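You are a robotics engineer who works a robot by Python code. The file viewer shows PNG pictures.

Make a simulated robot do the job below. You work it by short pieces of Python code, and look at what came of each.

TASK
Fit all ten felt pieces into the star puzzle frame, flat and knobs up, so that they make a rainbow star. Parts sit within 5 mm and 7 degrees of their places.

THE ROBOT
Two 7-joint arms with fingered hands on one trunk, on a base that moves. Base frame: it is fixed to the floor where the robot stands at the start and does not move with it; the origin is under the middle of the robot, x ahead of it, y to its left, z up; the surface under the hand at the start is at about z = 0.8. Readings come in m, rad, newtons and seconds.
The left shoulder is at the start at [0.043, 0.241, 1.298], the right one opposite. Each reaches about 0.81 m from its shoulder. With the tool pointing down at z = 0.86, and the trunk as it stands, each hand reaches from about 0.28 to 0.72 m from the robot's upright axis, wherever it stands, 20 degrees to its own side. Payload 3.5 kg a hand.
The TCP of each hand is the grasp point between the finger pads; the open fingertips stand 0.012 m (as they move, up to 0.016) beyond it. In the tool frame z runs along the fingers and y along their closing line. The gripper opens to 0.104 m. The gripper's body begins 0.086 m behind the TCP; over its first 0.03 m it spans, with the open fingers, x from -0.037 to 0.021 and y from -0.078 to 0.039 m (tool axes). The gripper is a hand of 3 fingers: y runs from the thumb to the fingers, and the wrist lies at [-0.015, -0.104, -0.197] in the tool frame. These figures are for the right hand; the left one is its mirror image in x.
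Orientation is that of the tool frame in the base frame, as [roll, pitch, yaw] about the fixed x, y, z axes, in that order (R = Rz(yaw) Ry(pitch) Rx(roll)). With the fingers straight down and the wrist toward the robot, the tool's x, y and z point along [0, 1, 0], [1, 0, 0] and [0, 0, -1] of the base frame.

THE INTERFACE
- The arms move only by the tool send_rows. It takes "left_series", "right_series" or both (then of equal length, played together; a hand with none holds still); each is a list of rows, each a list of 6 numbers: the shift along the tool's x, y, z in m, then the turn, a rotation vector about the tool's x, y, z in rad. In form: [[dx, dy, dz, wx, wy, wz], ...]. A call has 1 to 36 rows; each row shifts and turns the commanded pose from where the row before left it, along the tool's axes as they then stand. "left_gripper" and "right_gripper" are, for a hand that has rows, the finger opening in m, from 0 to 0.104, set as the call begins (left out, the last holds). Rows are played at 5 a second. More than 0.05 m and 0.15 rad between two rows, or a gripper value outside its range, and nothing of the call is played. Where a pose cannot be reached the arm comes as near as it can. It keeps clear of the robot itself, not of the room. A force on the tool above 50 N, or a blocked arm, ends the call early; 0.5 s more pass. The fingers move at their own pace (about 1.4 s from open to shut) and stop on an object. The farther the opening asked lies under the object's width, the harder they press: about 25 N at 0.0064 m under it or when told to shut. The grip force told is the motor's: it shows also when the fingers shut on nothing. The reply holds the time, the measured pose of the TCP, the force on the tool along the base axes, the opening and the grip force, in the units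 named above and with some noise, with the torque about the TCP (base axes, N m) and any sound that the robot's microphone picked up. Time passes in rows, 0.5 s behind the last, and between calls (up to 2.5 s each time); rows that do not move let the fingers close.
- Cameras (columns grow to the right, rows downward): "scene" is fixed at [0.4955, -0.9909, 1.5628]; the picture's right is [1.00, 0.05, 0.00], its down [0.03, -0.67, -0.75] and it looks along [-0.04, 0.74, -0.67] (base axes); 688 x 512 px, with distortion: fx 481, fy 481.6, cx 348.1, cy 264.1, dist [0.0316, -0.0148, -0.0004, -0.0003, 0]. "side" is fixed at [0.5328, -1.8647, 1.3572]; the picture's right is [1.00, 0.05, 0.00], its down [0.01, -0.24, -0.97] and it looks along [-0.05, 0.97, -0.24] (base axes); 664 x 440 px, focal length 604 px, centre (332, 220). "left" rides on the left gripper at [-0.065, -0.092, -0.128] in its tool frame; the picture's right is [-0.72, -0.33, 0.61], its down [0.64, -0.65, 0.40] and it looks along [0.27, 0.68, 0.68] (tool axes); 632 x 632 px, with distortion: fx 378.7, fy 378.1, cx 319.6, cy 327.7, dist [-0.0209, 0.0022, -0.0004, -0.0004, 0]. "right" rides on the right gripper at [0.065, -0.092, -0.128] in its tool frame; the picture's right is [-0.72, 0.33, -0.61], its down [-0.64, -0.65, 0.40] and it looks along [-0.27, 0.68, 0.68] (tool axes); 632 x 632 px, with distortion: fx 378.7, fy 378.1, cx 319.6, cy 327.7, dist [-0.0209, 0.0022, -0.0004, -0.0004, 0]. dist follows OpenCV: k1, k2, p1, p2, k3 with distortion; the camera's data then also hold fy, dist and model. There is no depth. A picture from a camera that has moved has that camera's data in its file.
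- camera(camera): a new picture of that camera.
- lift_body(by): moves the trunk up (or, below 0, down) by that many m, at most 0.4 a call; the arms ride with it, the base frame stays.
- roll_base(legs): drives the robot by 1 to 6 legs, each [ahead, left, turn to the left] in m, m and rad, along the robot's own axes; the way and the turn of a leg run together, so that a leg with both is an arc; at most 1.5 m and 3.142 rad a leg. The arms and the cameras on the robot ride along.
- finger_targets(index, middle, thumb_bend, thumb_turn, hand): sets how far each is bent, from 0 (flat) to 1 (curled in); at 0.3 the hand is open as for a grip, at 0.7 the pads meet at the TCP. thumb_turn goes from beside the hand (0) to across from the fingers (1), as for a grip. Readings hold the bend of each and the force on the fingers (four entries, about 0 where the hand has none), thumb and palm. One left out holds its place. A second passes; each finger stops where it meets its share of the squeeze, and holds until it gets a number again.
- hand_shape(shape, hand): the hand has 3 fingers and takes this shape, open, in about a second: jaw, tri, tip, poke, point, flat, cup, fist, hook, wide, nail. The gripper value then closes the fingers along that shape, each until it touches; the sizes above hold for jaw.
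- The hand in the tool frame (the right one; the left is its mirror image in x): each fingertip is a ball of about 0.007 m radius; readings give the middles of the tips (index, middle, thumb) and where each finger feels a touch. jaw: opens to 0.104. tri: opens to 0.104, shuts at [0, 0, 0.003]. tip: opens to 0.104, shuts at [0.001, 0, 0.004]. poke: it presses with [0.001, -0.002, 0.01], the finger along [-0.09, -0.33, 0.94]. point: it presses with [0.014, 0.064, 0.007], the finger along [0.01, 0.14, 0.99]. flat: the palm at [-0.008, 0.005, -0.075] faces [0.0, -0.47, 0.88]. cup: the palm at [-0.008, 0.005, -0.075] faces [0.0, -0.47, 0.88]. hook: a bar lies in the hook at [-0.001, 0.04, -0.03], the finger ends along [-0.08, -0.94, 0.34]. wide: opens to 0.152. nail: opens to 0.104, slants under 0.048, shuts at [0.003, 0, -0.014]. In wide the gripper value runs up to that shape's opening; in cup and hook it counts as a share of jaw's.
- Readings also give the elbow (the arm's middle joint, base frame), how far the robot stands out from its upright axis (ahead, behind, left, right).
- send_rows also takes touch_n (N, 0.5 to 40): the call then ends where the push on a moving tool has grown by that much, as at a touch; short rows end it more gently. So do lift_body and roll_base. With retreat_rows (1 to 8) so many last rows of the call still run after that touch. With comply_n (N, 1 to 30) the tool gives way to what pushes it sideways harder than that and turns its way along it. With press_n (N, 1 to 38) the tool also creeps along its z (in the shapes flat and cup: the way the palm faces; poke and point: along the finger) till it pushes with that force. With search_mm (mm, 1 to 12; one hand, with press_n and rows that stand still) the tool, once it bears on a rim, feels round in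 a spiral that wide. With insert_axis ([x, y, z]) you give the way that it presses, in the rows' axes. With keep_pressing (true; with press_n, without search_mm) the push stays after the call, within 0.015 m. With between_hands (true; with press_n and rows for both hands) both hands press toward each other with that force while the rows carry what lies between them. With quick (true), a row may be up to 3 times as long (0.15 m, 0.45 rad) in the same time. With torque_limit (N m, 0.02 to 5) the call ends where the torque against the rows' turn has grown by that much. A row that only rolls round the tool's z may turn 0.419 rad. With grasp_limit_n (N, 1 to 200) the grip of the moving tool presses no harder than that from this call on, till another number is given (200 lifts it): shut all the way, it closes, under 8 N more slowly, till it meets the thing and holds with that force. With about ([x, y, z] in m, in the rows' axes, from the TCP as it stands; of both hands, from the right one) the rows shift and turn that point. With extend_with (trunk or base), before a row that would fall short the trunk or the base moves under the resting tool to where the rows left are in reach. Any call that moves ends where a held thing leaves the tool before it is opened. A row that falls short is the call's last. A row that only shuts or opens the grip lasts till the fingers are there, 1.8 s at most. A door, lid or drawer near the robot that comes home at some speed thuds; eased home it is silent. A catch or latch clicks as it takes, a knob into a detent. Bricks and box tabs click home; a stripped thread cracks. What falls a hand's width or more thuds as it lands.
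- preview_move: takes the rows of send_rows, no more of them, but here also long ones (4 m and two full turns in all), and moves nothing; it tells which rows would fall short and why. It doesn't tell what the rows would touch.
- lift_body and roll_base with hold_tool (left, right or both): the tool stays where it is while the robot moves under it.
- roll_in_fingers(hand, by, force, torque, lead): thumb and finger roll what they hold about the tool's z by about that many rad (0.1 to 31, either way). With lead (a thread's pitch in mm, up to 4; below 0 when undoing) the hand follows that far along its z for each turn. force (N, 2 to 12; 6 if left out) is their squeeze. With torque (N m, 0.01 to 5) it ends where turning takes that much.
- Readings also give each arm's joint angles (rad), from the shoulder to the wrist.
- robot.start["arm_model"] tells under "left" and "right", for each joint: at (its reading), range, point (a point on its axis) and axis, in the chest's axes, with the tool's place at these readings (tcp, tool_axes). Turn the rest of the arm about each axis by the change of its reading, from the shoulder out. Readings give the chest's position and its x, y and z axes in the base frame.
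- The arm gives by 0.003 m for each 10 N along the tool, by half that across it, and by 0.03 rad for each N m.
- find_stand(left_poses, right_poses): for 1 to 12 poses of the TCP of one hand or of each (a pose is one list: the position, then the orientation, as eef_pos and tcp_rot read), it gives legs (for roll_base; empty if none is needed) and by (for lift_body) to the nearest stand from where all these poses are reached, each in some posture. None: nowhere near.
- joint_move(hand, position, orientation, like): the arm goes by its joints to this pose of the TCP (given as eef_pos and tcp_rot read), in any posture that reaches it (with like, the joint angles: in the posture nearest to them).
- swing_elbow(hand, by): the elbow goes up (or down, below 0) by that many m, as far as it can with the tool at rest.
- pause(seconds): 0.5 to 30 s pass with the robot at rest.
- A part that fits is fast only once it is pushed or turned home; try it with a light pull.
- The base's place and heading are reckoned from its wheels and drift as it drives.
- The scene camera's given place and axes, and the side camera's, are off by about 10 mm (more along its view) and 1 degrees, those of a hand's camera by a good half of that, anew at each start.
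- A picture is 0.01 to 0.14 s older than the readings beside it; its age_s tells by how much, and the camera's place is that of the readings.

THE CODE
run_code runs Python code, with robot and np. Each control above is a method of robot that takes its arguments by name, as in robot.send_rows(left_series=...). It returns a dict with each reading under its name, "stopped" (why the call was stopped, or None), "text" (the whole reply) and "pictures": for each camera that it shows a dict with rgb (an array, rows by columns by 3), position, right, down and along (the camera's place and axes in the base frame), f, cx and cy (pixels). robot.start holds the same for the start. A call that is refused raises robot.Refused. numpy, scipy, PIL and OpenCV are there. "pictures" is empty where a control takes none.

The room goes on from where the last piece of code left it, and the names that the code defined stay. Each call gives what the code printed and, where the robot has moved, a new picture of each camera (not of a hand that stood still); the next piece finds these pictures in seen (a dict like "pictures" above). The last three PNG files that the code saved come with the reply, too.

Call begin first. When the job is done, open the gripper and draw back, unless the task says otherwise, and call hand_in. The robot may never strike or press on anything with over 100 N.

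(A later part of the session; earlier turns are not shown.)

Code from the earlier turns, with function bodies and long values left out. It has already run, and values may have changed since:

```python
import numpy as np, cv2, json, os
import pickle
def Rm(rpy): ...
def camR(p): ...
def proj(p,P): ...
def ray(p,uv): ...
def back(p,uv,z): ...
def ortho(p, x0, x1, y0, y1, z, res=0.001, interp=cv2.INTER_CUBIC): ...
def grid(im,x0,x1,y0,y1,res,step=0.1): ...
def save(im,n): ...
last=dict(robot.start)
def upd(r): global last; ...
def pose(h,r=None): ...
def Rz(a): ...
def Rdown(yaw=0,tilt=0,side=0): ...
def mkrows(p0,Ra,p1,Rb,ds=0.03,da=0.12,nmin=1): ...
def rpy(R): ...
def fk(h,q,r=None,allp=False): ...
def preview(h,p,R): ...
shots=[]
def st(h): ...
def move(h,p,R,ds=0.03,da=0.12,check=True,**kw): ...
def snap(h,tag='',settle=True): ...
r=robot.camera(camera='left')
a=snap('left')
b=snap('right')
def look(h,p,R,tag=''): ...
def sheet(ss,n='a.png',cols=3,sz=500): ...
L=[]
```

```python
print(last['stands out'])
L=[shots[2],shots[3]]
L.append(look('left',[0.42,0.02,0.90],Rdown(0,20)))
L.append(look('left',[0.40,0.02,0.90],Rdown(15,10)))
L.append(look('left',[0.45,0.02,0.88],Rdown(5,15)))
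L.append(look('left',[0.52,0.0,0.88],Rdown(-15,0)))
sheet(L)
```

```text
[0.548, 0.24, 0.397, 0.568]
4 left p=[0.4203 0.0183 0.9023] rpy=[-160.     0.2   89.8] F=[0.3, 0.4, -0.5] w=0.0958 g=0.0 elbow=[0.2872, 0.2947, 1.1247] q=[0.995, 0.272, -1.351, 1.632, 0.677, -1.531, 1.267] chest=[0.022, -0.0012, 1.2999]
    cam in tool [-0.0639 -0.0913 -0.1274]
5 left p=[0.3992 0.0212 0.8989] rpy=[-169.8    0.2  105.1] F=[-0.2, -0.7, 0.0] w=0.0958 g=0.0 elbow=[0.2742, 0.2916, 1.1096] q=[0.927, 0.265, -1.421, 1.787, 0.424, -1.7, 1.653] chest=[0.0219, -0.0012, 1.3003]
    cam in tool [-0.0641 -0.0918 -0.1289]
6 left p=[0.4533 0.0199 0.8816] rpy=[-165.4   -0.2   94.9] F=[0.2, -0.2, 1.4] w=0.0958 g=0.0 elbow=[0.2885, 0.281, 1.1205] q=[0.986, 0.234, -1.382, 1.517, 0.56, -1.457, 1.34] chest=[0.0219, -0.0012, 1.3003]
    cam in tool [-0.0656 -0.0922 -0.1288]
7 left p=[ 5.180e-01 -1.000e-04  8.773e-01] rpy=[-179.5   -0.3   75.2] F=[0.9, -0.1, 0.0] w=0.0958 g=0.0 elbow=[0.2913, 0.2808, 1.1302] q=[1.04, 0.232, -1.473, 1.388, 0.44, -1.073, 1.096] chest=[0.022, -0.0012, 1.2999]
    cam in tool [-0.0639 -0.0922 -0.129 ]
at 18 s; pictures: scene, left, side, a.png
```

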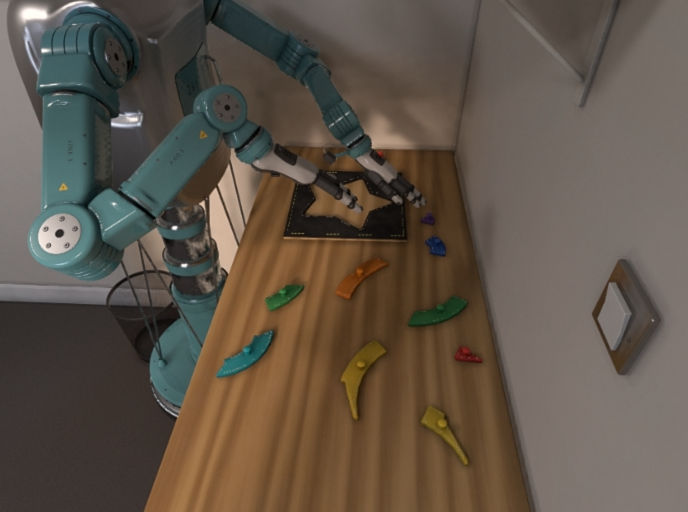

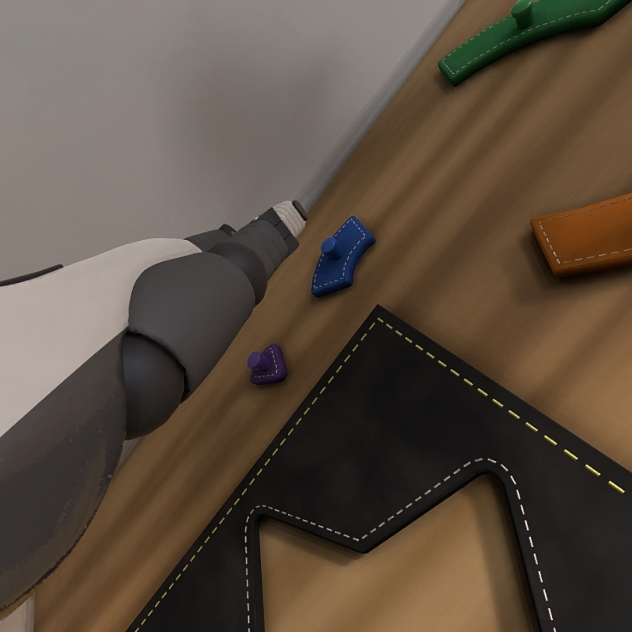

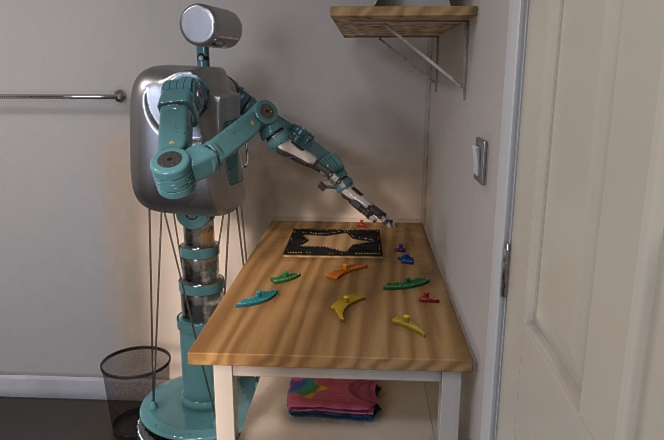

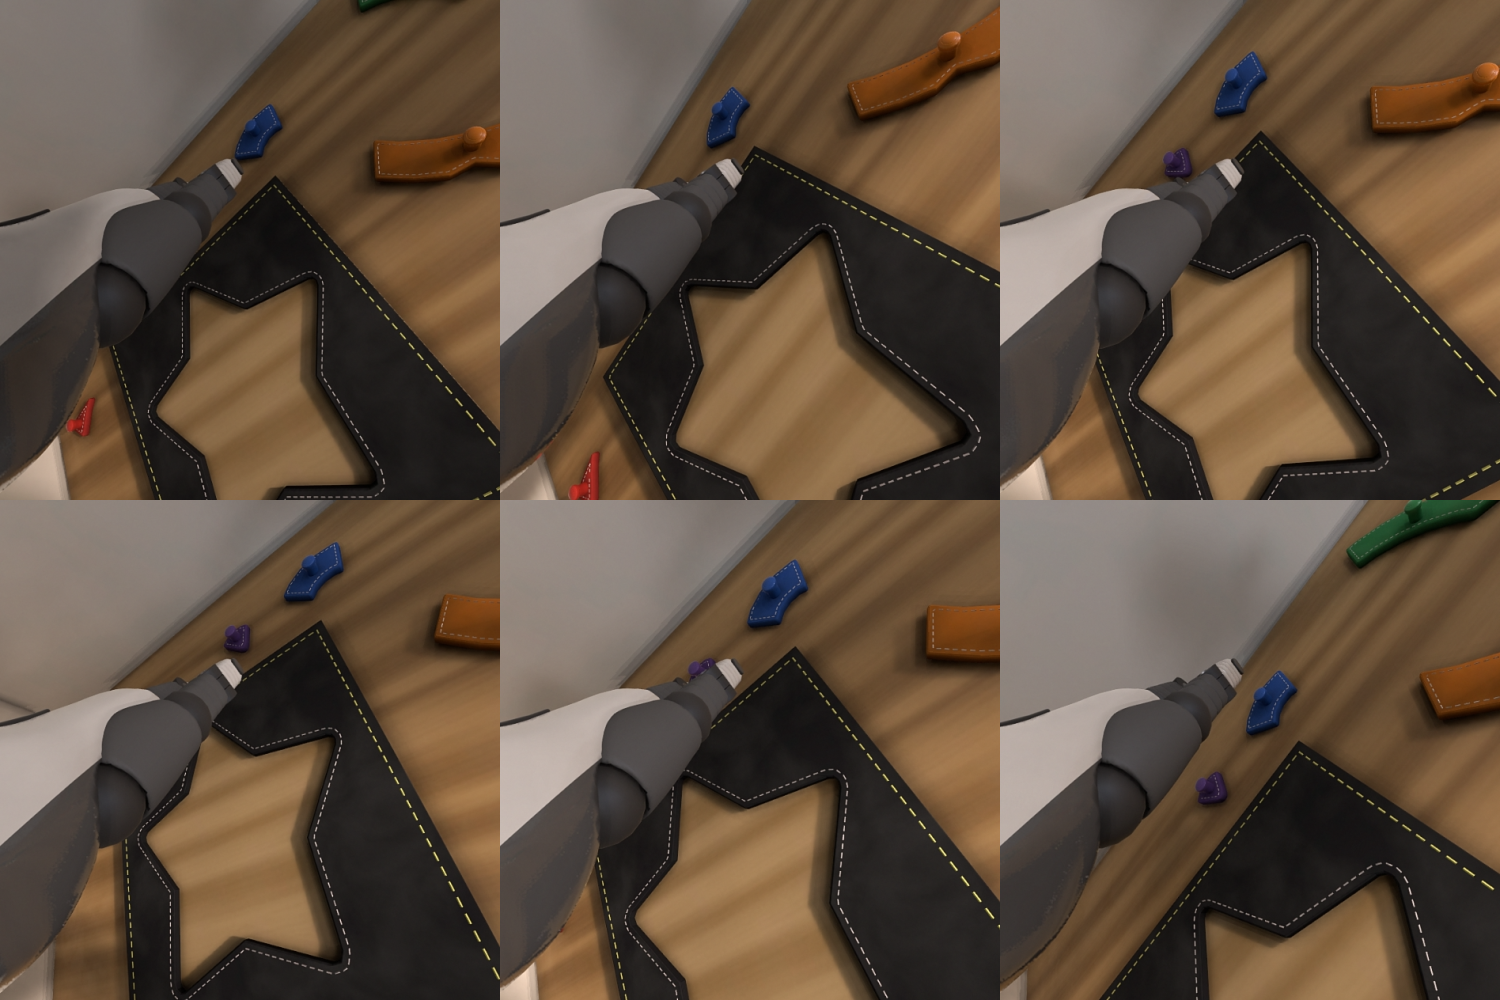

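```python
L=[]
L.append(look('left',[0.58,0.02,0.89],Rdown(-15,0)))
L.append(look('left',[0.57,-0.04,0.90],Rdown(-25,5)))
look('right',[0.37,-0.40,1.05],Rdown(0,0))
L.append(look('left',[0.46,-0.10,0.92],Rdown(-25,10)))
L.append(look('left',[0.42,-0.06,0.92],Rdown(-20,15)))
L.append(look('left',[0.36,0.0,0.93],Rdown(10,15)))
L.append(look('left',[0.48,0.08,1.0],Rdown(15,5)))
sheet(L)
```

```text
8 left p=[0.5793 0.0195 0.8886] rpy=[1.799e+02 1.000e-01 7.520e+01] F=[-0.7, 0.5, 0.1] w=0.0958 g=0.1 elbow=[0.3044, 0.272, 1.1492] q=[1.103, 0.192, -1.422, 1.152, 0.569, -0.937, 0.913] chest=[0.0219, -0.0012, 1.2999]
    cam in tool [-0.0642 -0.0931 -0.1298]
9 left p=[ 0.5704 -0.0393  0.9023] rpy=[-1.754e+02  1.000e-01  6.470e+01] F=[0.3, 0.4, 0.5] w=0.0958 g=0.1 elbow=[0.3179, 0.2166, 1.1697] q=[1.175, 0.014, -1.436, 0.946, 0.799, -0.92, 0.632] chest=[0.023, -0.0002, 1.2995]
    cam in tool [-0.0652 -0.0922 -0.13  ]
10 right p=[ 0.3693 -0.4003  1.0524] rpy=[1.8e+02 1.0e-01 9.0e+01] F=[0.4, -0.3, 0.2] w=0.0002 g=0.1 elbow=[0.0162, -0.5048, 1.147] q=[-0.271, 1.009, 0.478, 2.318, 0.949, -1.388, 0.412] chest=[0.023, -0.0003, 1.2995]
    cam in tool [ 0.0644 -0.0931 -0.1275]
11 left p=[ 0.4599 -0.0992  0.9218] rpy=[-169.8    0.2   65. ] F=[-0.3, 0.1, 0.8] w=0.0958 g=0.1 elbow=[0.31, 0.205, 1.1591] q=[1.147, -0.019, -1.489, 1.302, 0.703, -1.23, 0.949] chest=[0.0244, 0.0004, 1.3009]
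    cam in tool [-0.0646 -0.0931 -0.1279]
12 left p=[ 0.4222 -0.0599  0.918 ] rpy=[-1.653e+02 -1.000e-01  6.980e+01] F=[0.3, 0.8, -0.6] w=0.0958 g=0.0 elbow=[0.3051, 0.2401, 1.1495] q=[1.108, 0.099, -1.482, 1.522, 0.703, -1.382, 1.077] chest=[0.0244, 0.0003, 1.3009]
    cam in tool [-0.0641 -0.0933 -0.1281]
13 left p=[ 0.3569 -0.0014  0.9313] rpy=[-164.6   -0.2  100.2] F=[0.2, 0.5, -0.3] w=0.0958 g=0.1 elbow=[0.2862, 0.2812, 1.1243] q=[0.993, 0.232, -1.447, 1.901, 0.585, -1.785, 1.689] chest=[0.0244, 0.0003, 1.3006]
    cam in tool [-0.0645 -0.0923 -0.1277]
14 left p=[0.479  0.0792 1.0009] rpy=[-175.     0.3  104.9] F=[-0.3, 0.4, -1.1] w=0.0958 g=0.1 elbow=[0.3037, 0.3372, 1.179] q=[1.182, 0.417, -1.34, 1.841, 0.614, -1.703, 1.532] chest=[0.0238, -0.0005, 1.2992]
    cam in tool [-0.0652 -0.0916 -0.1288]
Traceback (most recent call last):
  File "code9", line 9, in <module>
    L.append(look('left',[0.48,0.08,1.0],Rdown(15,5)))
             ~~~~^^^^^^^^^^^^^^^^^^^^^^^^^^^^^^^^^^^^
  File "code7", line 7, in look
    if h=='left' and last['left_elbow'][1]>0.335: raise RuntimeError('elbow near wall')
                                                  ^^^^^^^^^^^^^^^^^^^^^^^^^^^^^^^^^^^^^
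RuntimeError: elbow near wall
at 31 s; pictures: scene, right, left, side
```

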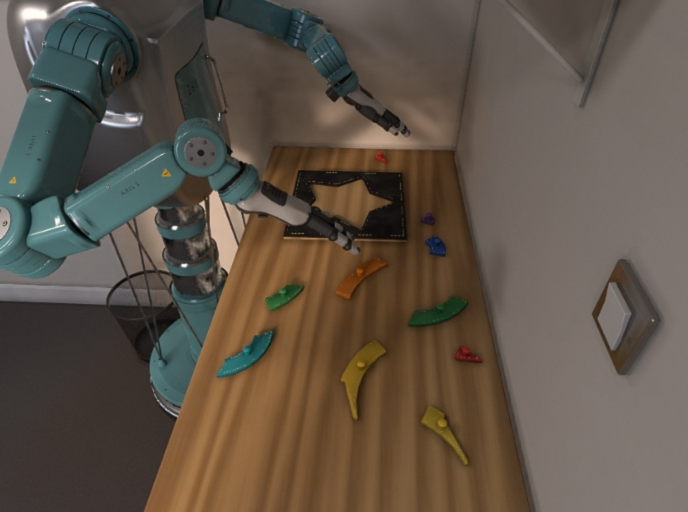

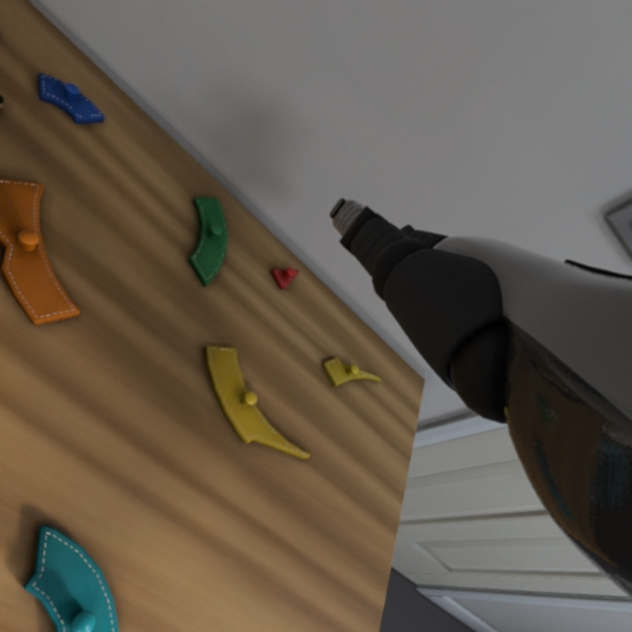

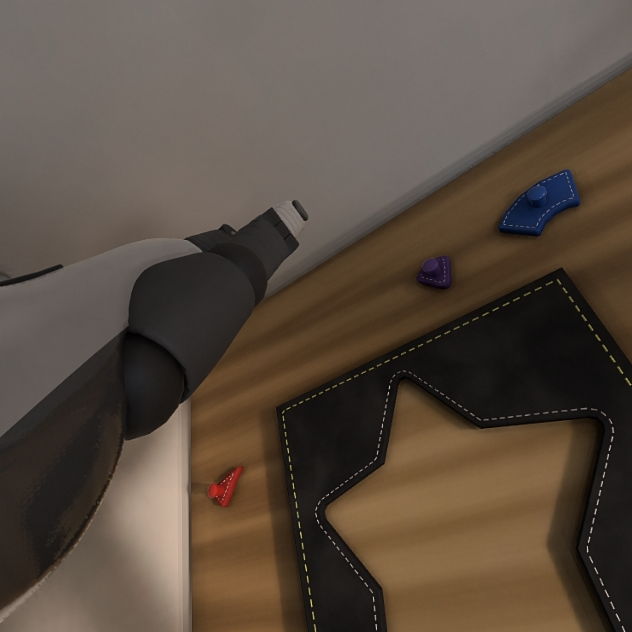

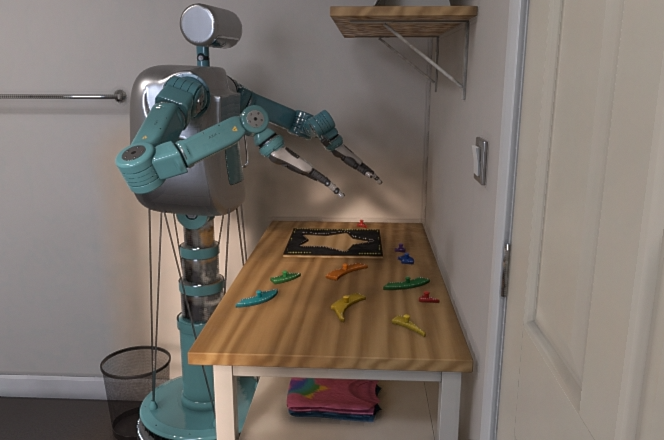

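```python
r=upd(robot.swing_elbow(hand='left',by=-0.04)); print(r['stopped'],st('left'),last['stands out'])
L=[]
L.append(look('right',[0.30,-0.42,0.93],Rdown(0,10)))
L.append(look('right',[0.28,-0.33,0.92],Rdown(20,10)))
L.append(look('right',[0.31,-0.28,0.90],Rdown(0,10)))
L.append(look('right',[0.45,-0.22,0.92],Rdown(20,10)))
L.append(look('right',[0.46,-0.45,0.92],Rdown(0,10)))
L.append(look('right',[0.50,-0.47,0.90],Rdown(-20,10)))
sheet(L)
```

```text
None left p=[0.4791 0.0792 1.001 ] rpy=[-175.     0.3  104.9] F=[0.8, -0.1, 0.0] w=0.0958 g=0.1 elbow=[0.2866, 0.3256, 1.1392] q=[1.021, 0.365, -1.143, 1.841, 0.473, -1.794, 1.384] chest=[0.0241, 0.0002, 1.2975] [0.592, 0.24, 0.389, 0.578]
15 right p=[ 0.2992 -0.4205  0.9271] rpy=[-1.698e+02 -1.000e-01  9.000e+01] F=[-0.5, -0.1, -0.2] w=0.0002 g=0.1 elbow=[-0.0453, -0.4703, 1.1208] q=[-0.534, 0.824, 0.445, 2.208, 0.824, -1.246, 0.215] chest=[0.024, 0.0002, 1.2975]
    cam in tool [ 0.0645 -0.0916 -0.1289]
16 right p=[ 0.2801 -0.3285  0.9216] rpy=[-169.9    0.   110.1] F=[-0.8, 0.4, 1.0] w=0.0002 g=0.0 elbow=[-0.0354, -0.4718, 1.1209] q=[-0.506, 0.859, 0.211, 2.37, 0.778, -1.223, 0.122] chest=[0.0239, 0.0002, 1.2975]
    cam in tool [ 0.0645 -0.0921 -0.1283]
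17 right p=[ 0.3102 -0.2794  0.9004] rpy=[-169.9    0.    90.1] F=[0.1, -0.1, 0.2] w=0.0002 g=0.1 elbow=[-0.0054, -0.4145, 1.0527] q=[-0.248, 0.625, -0.091, 2.353, 0.36, -1.449, 0.485] chest=[0.0239, 0.0001, 1.2975]
    cam in tool [ 0.0636 -0.0924 -0.1287]
18 right p=[ 0.449  -0.2216  0.9206] rpy=[-170.5    0.2  109.8] F=[-0.1, -0.8, 1.2] w=0.0002 g=0.0 elbow=[0.1497, -0.3776, 1.0493] q=[0.368, 0.506, -0.375, 1.911, 0.538, -1.491, 0.166] chest=[0.0239, 0.0002, 1.2975]
    cam in tool [ 0.0654 -0.0912 -0.1287]
19 right p=[ 0.4619 -0.449   0.9197] rpy=[-169.9   -0.3   90.2] F=[-0.6, -0.1, -0.1] w=0.0002 g=0.1 elbow=[0.1184, -0.4498, 1.0909] q=[0.278, 0.761, 0.0, 1.581, 0.763, -1.323, 0.007] chest=[0.023, 0.0004, 1.3005]
    cam in tool [ 0.0638 -0.0931 -0.1274]
20 right p=[ 0.5001 -0.4698  0.898 ] rpy=[-169.7    0.4   70.1] F=[-0.6, 0.4, 0.9] w=0.0002 g=0.0 elbow=[0.1578, -0.4229, 1.0854] q=[0.426, 0.656, -0.056, 1.382, 0.508, -1.3, 0.279] chest=[0.0229, 0.0004, 1.3005]
    cam in tool [ 0.0636 -0.0928 -0.1292]
at 43 s; pictures: scene, right, side, a.png
```

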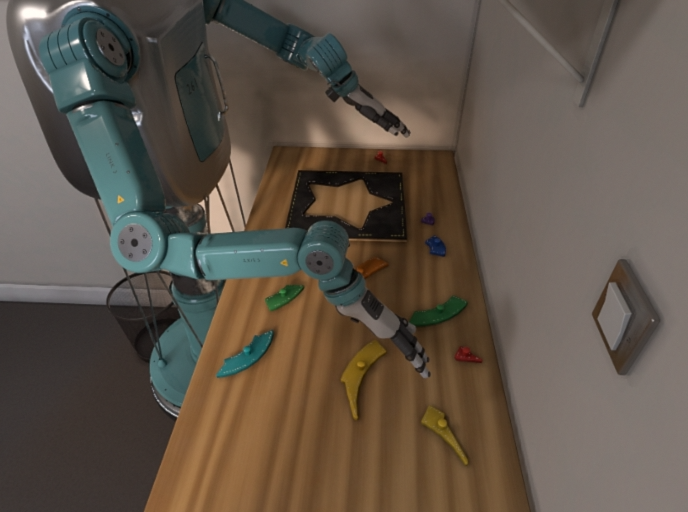

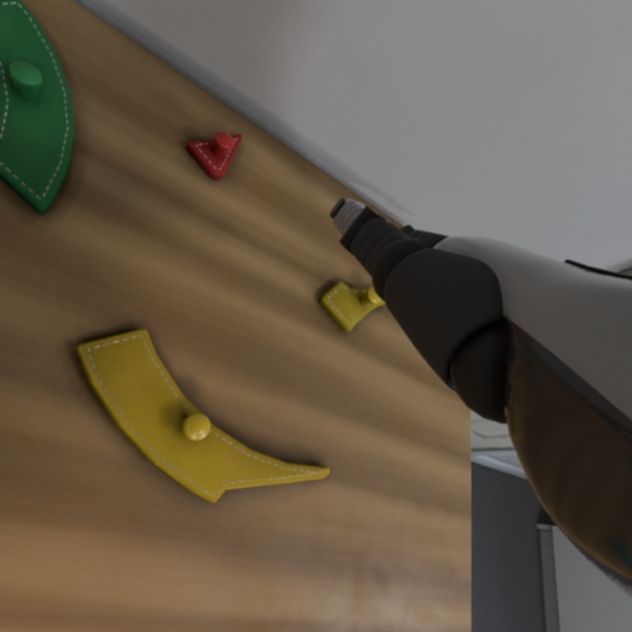

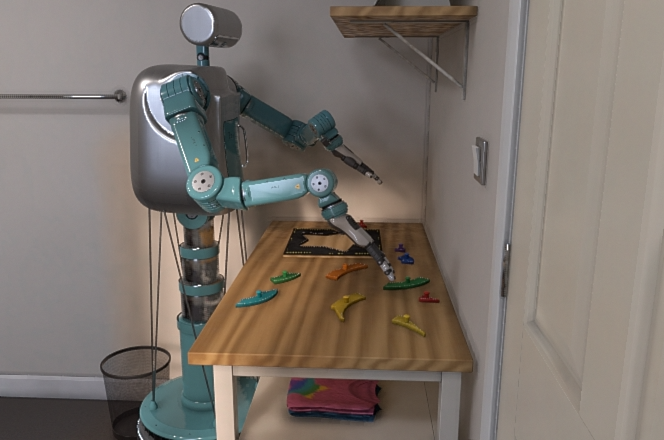

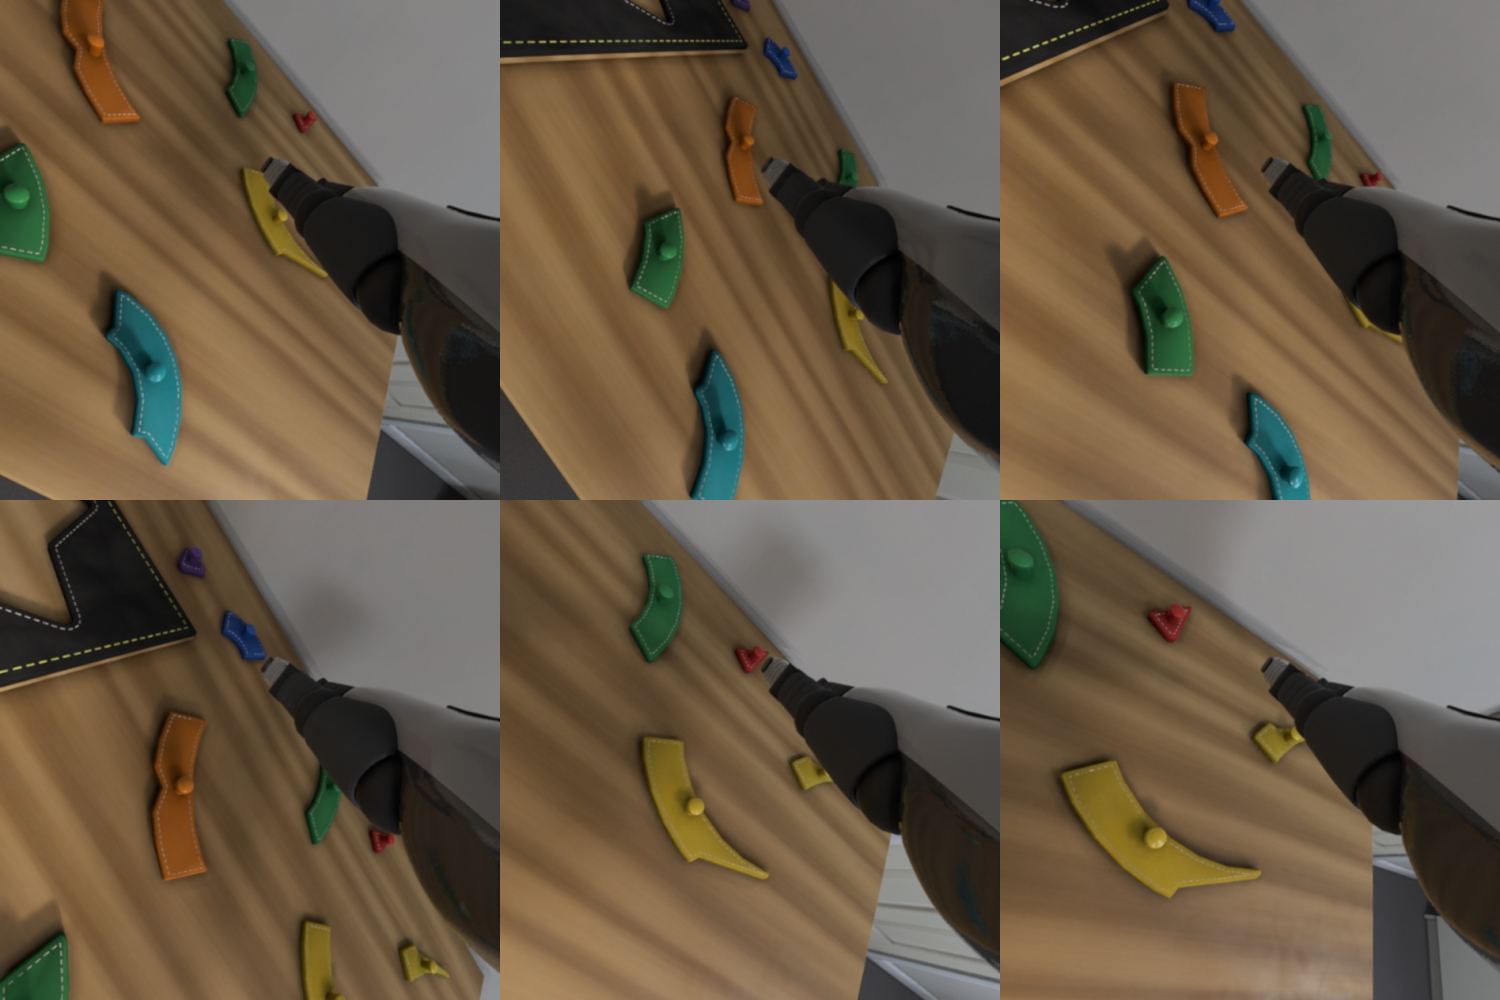

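```python
L=[]
L.append(look('right',[0.56,-0.53,0.92],Rdown(-25,5)))
L.append(look('right',[0.59,-0.42,0.91],Rdown(-10,5)))
L.append(look('right',[0.60,-0.32,0.91],Rdown(0,5)))
L.append(look('right',[0.59,-0.26,0.90],Rdown(20,10)))
L.append(look('right',[0.50,-0.18,0.90],Rdown(0,15)))
L.append(look('right',[0.40,-0.12,0.92],Rdown(45,10)))
sheet(L)
```

```text
21 right p=[ 0.5589 -0.5311  0.9216] rpy=[-1.749e+02 -1.000e-01  6.470e+01] F=[0.4, 0.2, 0.6] w=0.0002 g=0.0 elbow=[0.2092, -0.4207, 1.1221] q=[0.695, 0.642, -0.082, 0.998, 0.469, -1.133, 0.183] chest=[0.023, 0.0004, 1.3005]
    cam in tool [ 0.0638 -0.0917 -0.1264]
22 right p=[ 0.591  -0.4192  0.9088] rpy=[-175.    -0.2   80.1] F=[0.1, -0.2, 0.2] w=0.0002 g=0.2 elbow=[0.224, -0.3822, 1.1049] q=[0.709, 0.511, -0.19, 1.087, 0.473, -1.148, 0.099] chest=[0.023, 0.0003, 1.3005]
    cam in tool [ 0.0639 -0.0924 -0.1295]
23 right p=[ 0.6013 -0.3193  0.9118] rpy=[-174.9    0.2   89.9] F=[0.1, 0.5, 0.4] w=0.0002 g=0.0 elbow=[0.2347, -0.352, 1.0882] q=[0.712, 0.394, -0.286, 1.189, 0.431, -1.197, 0.106] chest=[0.023, 0.0004, 1.3005]
    cam in tool [ 0.063  -0.093  -0.1274]
24 right p=[ 0.588  -0.2626  0.899 ] rpy=[-1.701e+02  1.000e-01  1.100e+02] F=[0.3, 0.6, 0.5] w=0.0002 g=0.1 elbow=[0.2509, -0.332, 1.1003] q=[0.771, 0.342, -0.379, 1.11, 0.59, -1.244, -0.195] chest=[0.023, 0.0004, 1.3005]
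    cam in tool [ 0.0656 -0.0922 -0.1272]
25 right p=[ 0.4985 -0.1811  0.8998] rpy=[-165.3    0.    89.8] F=[0.3, 0.3, -0.4] w=0.0002 g=0.0 elbow=[0.1948, -0.3023, 1.0471] q=[0.531, 0.248, -0.431, 1.599, 0.257, -1.566, 0.428] chest=[0.023, 0.0004, 1.3005]
    cam in tool [ 0.0657 -0.0925 -0.1298]
26 right p=[ 0.4004 -0.1184  0.9191] rpy=[-169.9    0.2  135. ] F=[0.0, -1.1, -0.4] w=0.0002 g=0.1 elbow=[0.1573, -0.3417, 1.0375] q=[0.391, 0.398, -0.567, 1.983, 0.579, -1.532, -0.047] chest=[0.023, 0.0004, 1.3005]
    cam in tool [ 0.063  -0.0919 -0.1284]
at 55 s; pictures: scene, right, side, a.png
```

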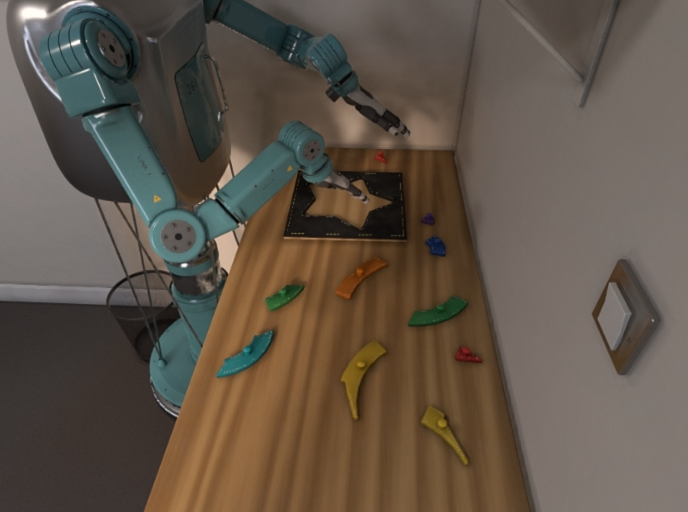

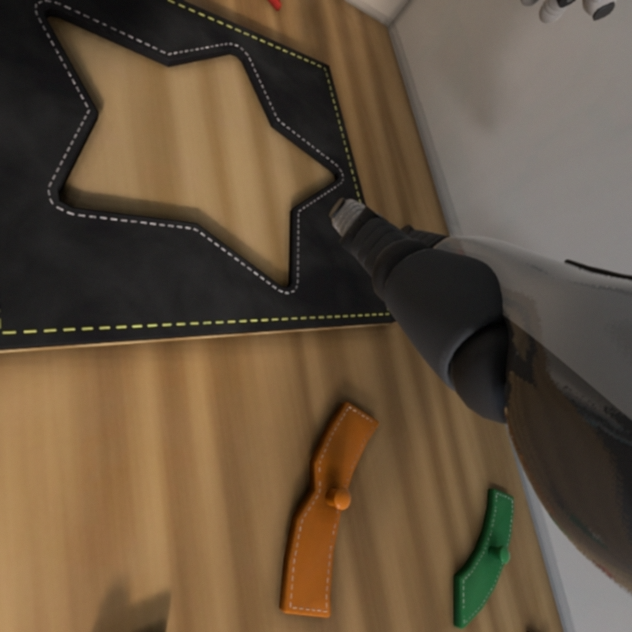

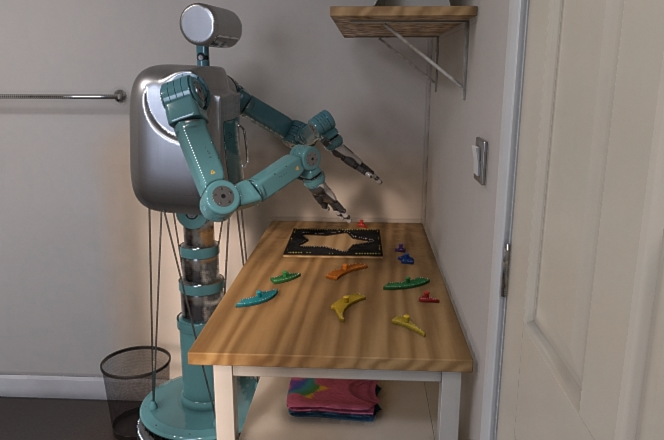

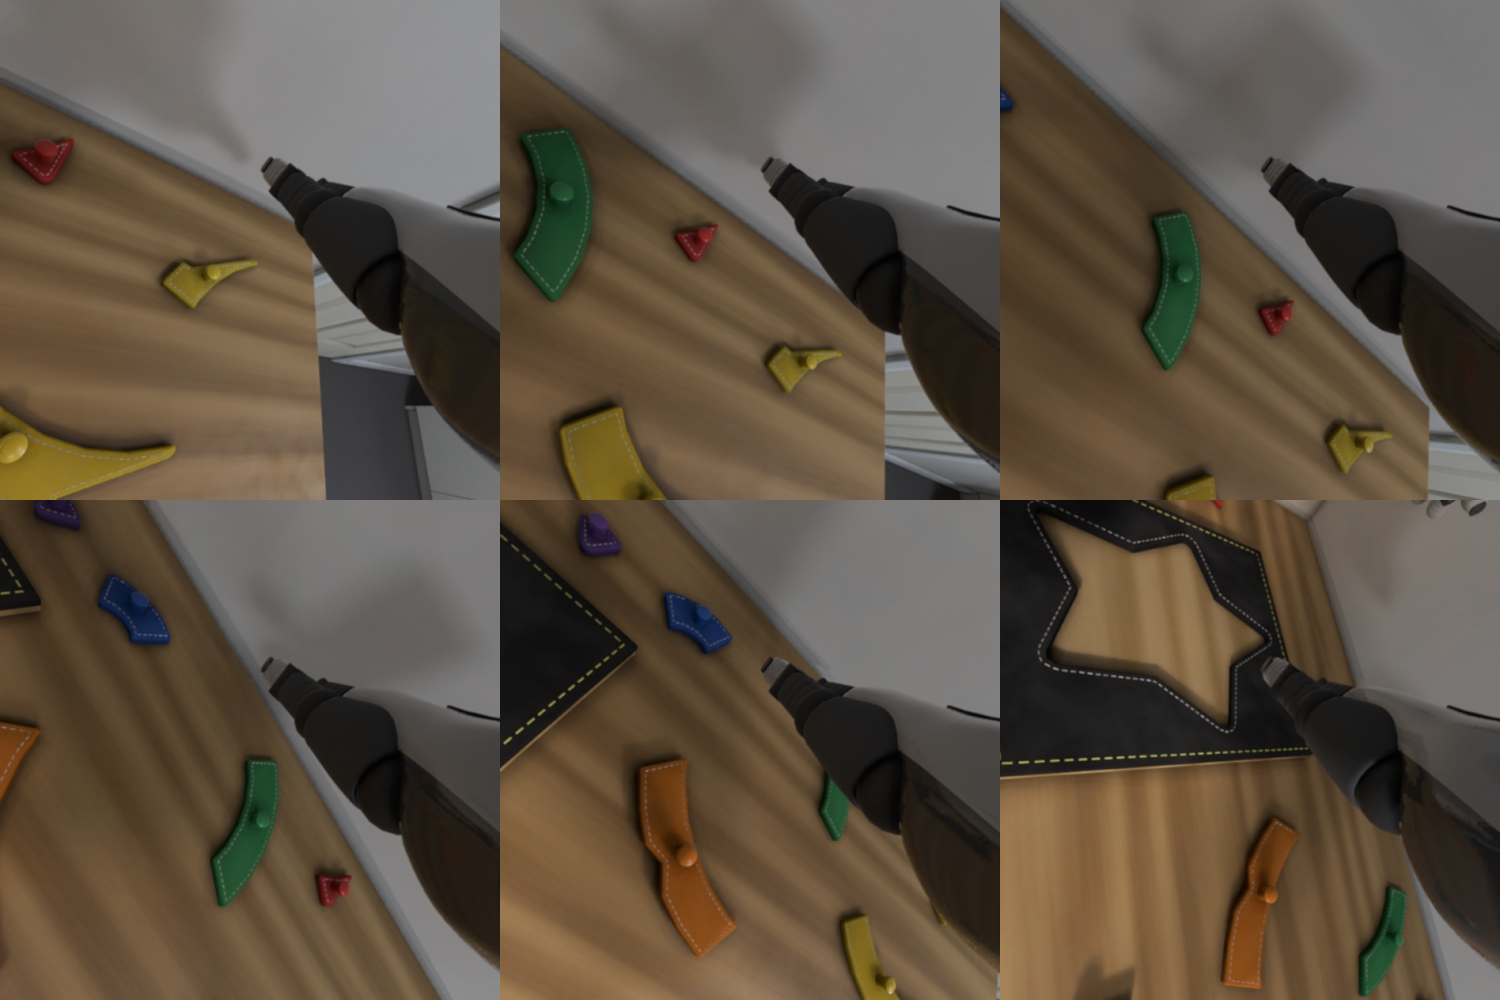

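```python
from scipy import ndimage as ndi
def savestate():
    pickle.dump(shots,open('shots.pkl','wb'))
savestate()
def dashes(s,thr=18):
    g=s['rgb'].astype(np.float32); gray=g[...,:2].mean(-1)
    bg=cv2.morphologyEx(cv2.GaussianBlur(gray,(0,0),0.6),cv2.MORPH_OPEN,cv2.getStructuringElement(cv2.MORPH_ELLIPSE,(9,9)))
    th=cv2.GaussianBlur(gray,(0,0),0.6)-bg
    mx=cv2.dilate(th,np.ones((7,7),np.uint8))
    m=(th>thr)&(th>0.62*mx)&(bg<55)
    lab,n=ndi.label(m,np.ones((3,3)))
    out=[]
    for i,sl in enumerate(ndi.find_objects(lab)):
        mm=lab[sl]==i+1; w=(th[sl]-0.5*mx[sl])*mm; a=mm.sum()
        if a<3 or a>120: continue
        yy,xx=np.mgrid[sl]; u=(w*xx).sum()/w.sum(); v=(w*yy).sum()/w.sum()
        if min(u,v)<8 or max(u,v)>623: continue
        c=(g[sl]*w[...,None]).sum((0,1))/w.sum()
        out.append([u,v,a,(c[1]-c[2])/c[1]])
    return np.array(out).reshape(-1,4)
ims=[]
for i in (3,5,26,13):
    s=shots[i]; d=dashes(s); im=cv2.resize(s['rgb'],None,fx=1.25,fy=1.25)
    for u,v,a,c in d: cv2.circle(im,(int((u+.5)*1.25),int((v+.5)*1.25)),2,(255,0,0) if c>0.2 else (0,255,255),-1)
    ims.append(im)
save(np.vstack([np.hstack(ims[:2]),np.hstack(ims[2:])]),'a.png')
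sheet([ortho(shots[i],0.26,0.62,-0.07,0.29,0.812,0.0006) for i in (2,3,5,13,14,26)],'b.png')
```

```text
at 55 s; pictures: a.png, b.png
```

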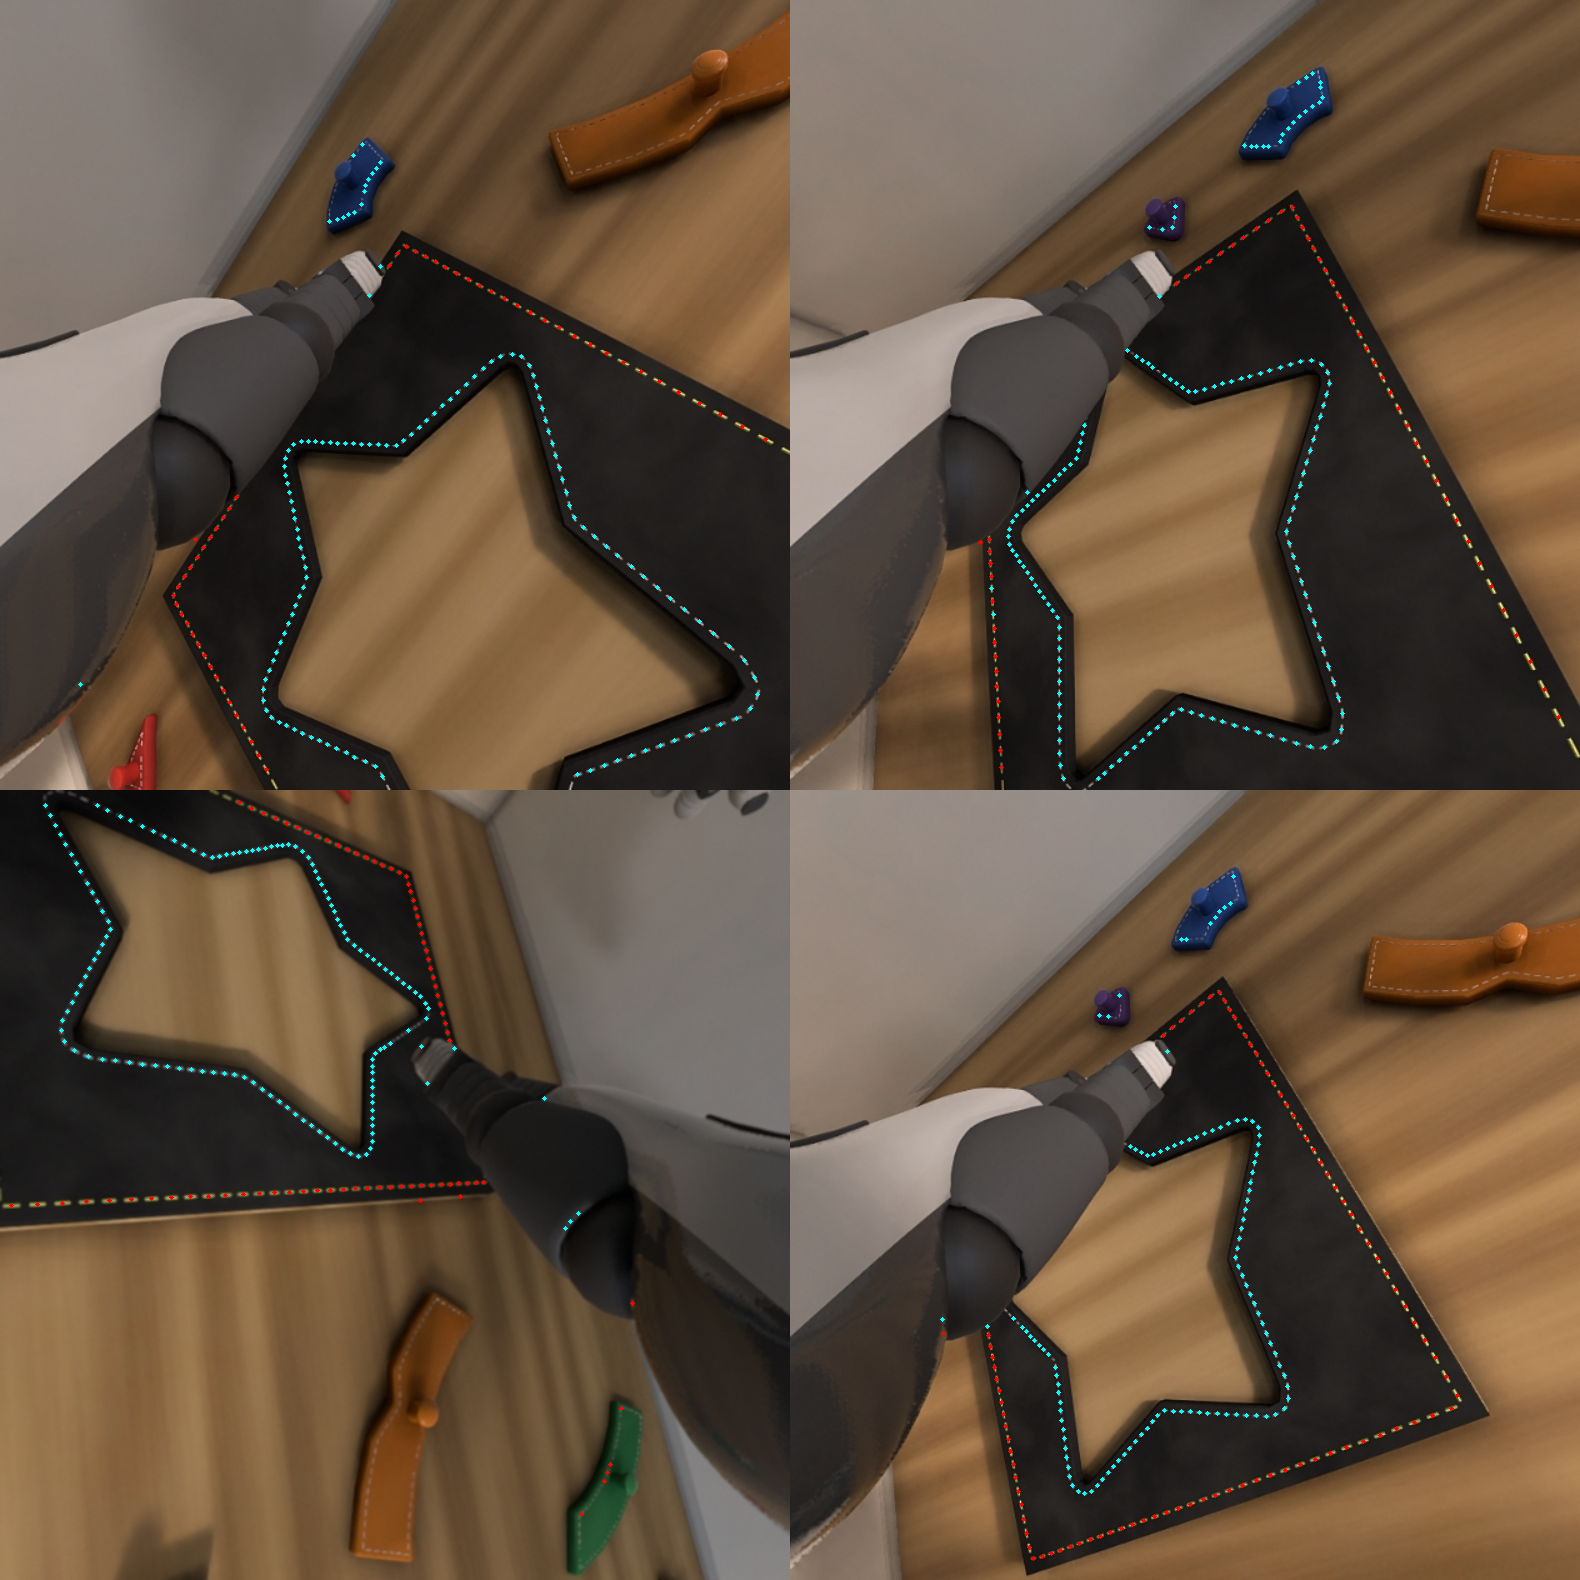

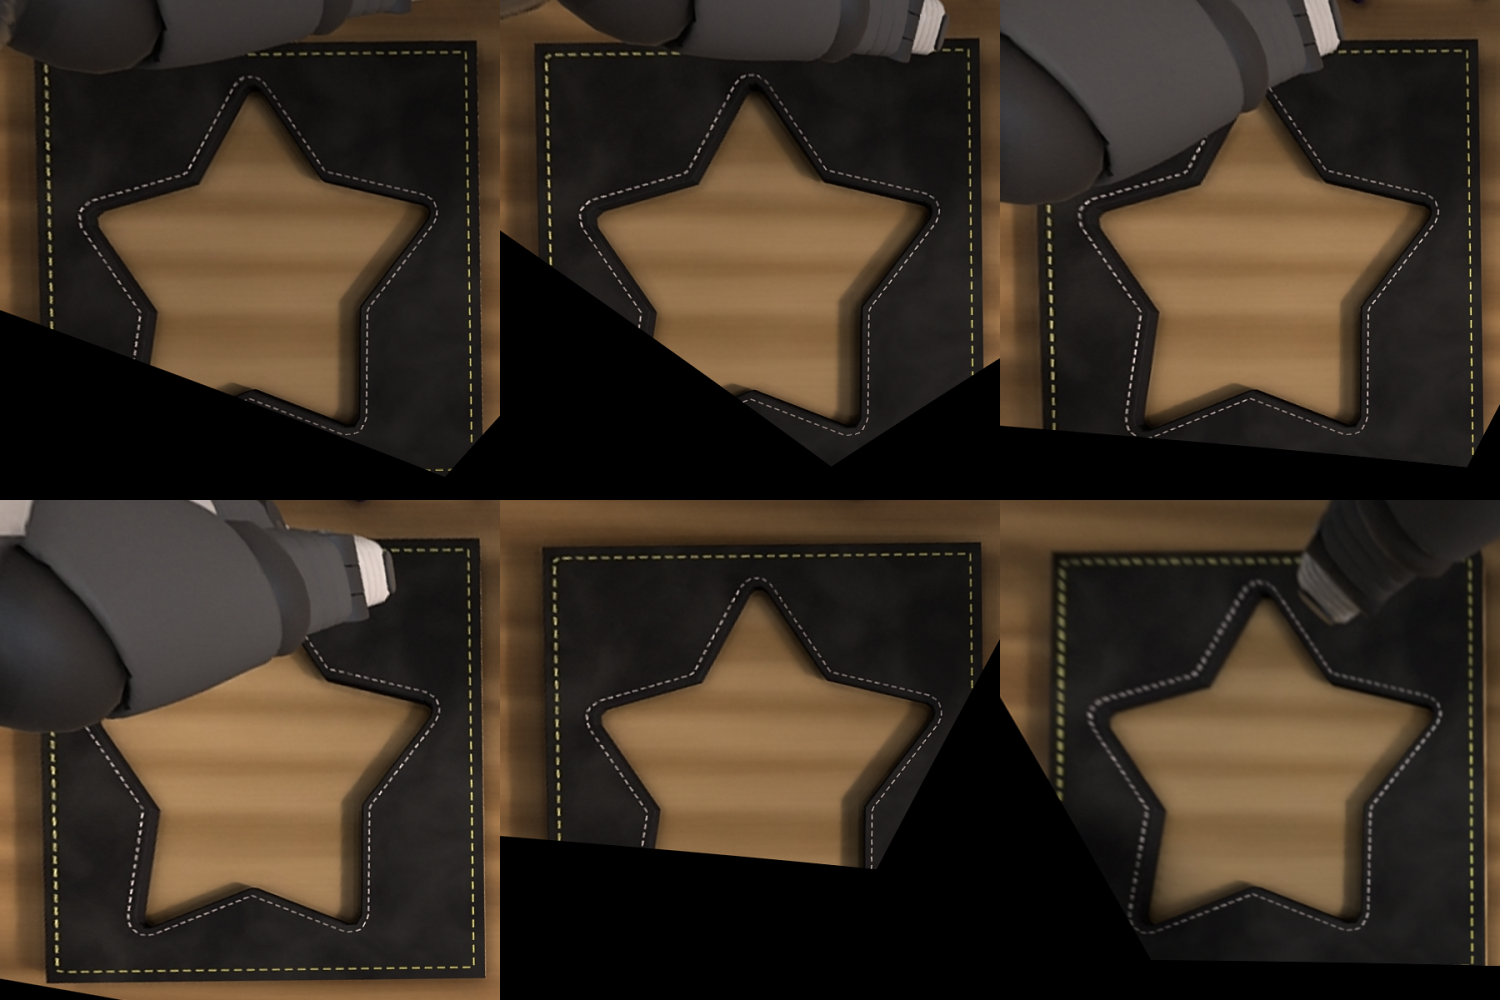

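```python
look('left',[0.54,0.04,1.1],Rdown(5,0))
look('left',[0.55,0.03,1.19],Rdown(0,-5))
L=[]
L.append(look('right',[0.42,0.0,0.93],Rdown(50,10)))
L.append(look('right',[0.44,0.05,0.92],Rdown(70,5)))
L.append(look('right',[0.45,0.07,0.90],Rdown(40,15)))
L.append(look('right',[0.42,0.06,0.92],Rdown(15,10)))
L.append(look('right',[0.40,0.04,0.88],Rdown(30,0)))
L.append(look('right',[0.40,0.0,0.90],Rdown(95,0)))
sheet(L)
```

```text
27 left p=[0.5416 0.0397 1.1   ] rpy=[-1.80e+02 -1.00e-01  9.49e+01] F=[-0.2, 0.8, 0.2] w=0.0958 g=0.1 elbow=[0.3287, 0.2835, 1.1997] q=[1.248, 0.225, -1.073, 1.637, 0.555, -1.749, 1.134] chest=[0.023, 0.0004, 1.3005]
    cam in tool [-0.0647 -0.0929 -0.1294]
28 left p=[0.5474 0.03   1.1894] rpy=[ 1.746e+02 -1.000e-01  9.000e+01] F=[0.4, 0.9, 0.1] w=0.0958 g=0.0 elbow=[0.3409, 0.2807, 1.2543] q=[1.442, 0.22, -1.065, 1.648, 0.663, -1.768, 1.084] chest=[0.0231, 0.0004, 1.3001]
    cam in tool [-0.0651 -0.091  -0.1281]
29 right p=[0.4195 0.0017 0.9325] rpy=[-170.    -0.3  140.1] F=[-0.4, 0.1, 0.3] w=0.0002 g=0.1 elbow=[0.2249, -0.27, 1.0557] q=[0.644, 0.175, -0.846, 1.749, 0.548, -1.506, 0.087] chest=[0.0233, -0.0006, 1.299]
    cam in tool [ 0.0644 -0.0934 -0.1276]
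30 right p=[0.4399 0.0479 0.919 ] rpy=[-174.9    0.2  159.9] F=[0.1, -0.3, 0.3] w=0.0002 g=0.1 elbow=[0.2463, -0.2482, 1.0711] q=[0.733, 0.093, -0.892, 1.492, 0.74, -1.309, -0.3] chest=[0.0233, -0.0006, 1.299]
    cam in tool [ 0.0644 -0.0927 -0.1268]
31 right p=[0.4499 0.0712 0.8987] rpy=[-1.651e+02 -1.000e-01  1.303e+02] F=[0.2, 0.4, -0.1] w=0.0002 g=0.0 elbow=[0.2614, -0.2005, 1.0911] q=[0.826, -0.052, -1.026, 1.292, 0.503, -1.379, 0.312] chest=[0.0232, -0.0005, 1.2992]
    cam in tool [ 0.0647 -0.0929 -0.129 ]
32 right p=[0.4211 0.0605 0.9203] rpy=[-1.701e+02  1.000e-01  1.049e+02] F=[-0.2, 0.3, 0.0] w=0.0002 g=0.2 elbow=[0.2412, -0.2171, 1.071] q=[0.731, 0.01, -1.079, 1.599, 0.241, -1.585, 0.862] chest=[0.0232, -0.0005, 1.2993]
    cam in tool [ 0.063  -0.0919 -0.1293]
33 right p=[0.3991 0.039  0.8796] rpy=[-179.8   -0.3  120.1] F=[-0.1, -0.4, 0.6] w=0.0002 g=0.0 elbow=[0.2072, -0.2851, 1.0453] q=[0.613, 0.23, -1.173, 1.777, 0.185, -1.271, 0.731] chest=[0.0233, -0.0004, 1.2993]
    cam in tool [ 0.0639 -0.0935 -0.1287]
34 right p=[3.991e-01 4.000e-04 9.013e-01] rpy=[ 1.799e+02 -1.000e-01 -1.752e+02] F=[0.5, -0.5, -0.5] w=0.0002 g=0.0 elbow=[0.2739, -0.3359, 1.1259] q=[0.967, 0.415, -1.309, 1.566, 1.368, -1.0, -0.7] chest=[0.0234, -0.0005, 1.2986]
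    cam in tool [ 0.0638 -0.0928 -0.1279]
at 70 s; pictures: scene, right, left, side, a.png
```

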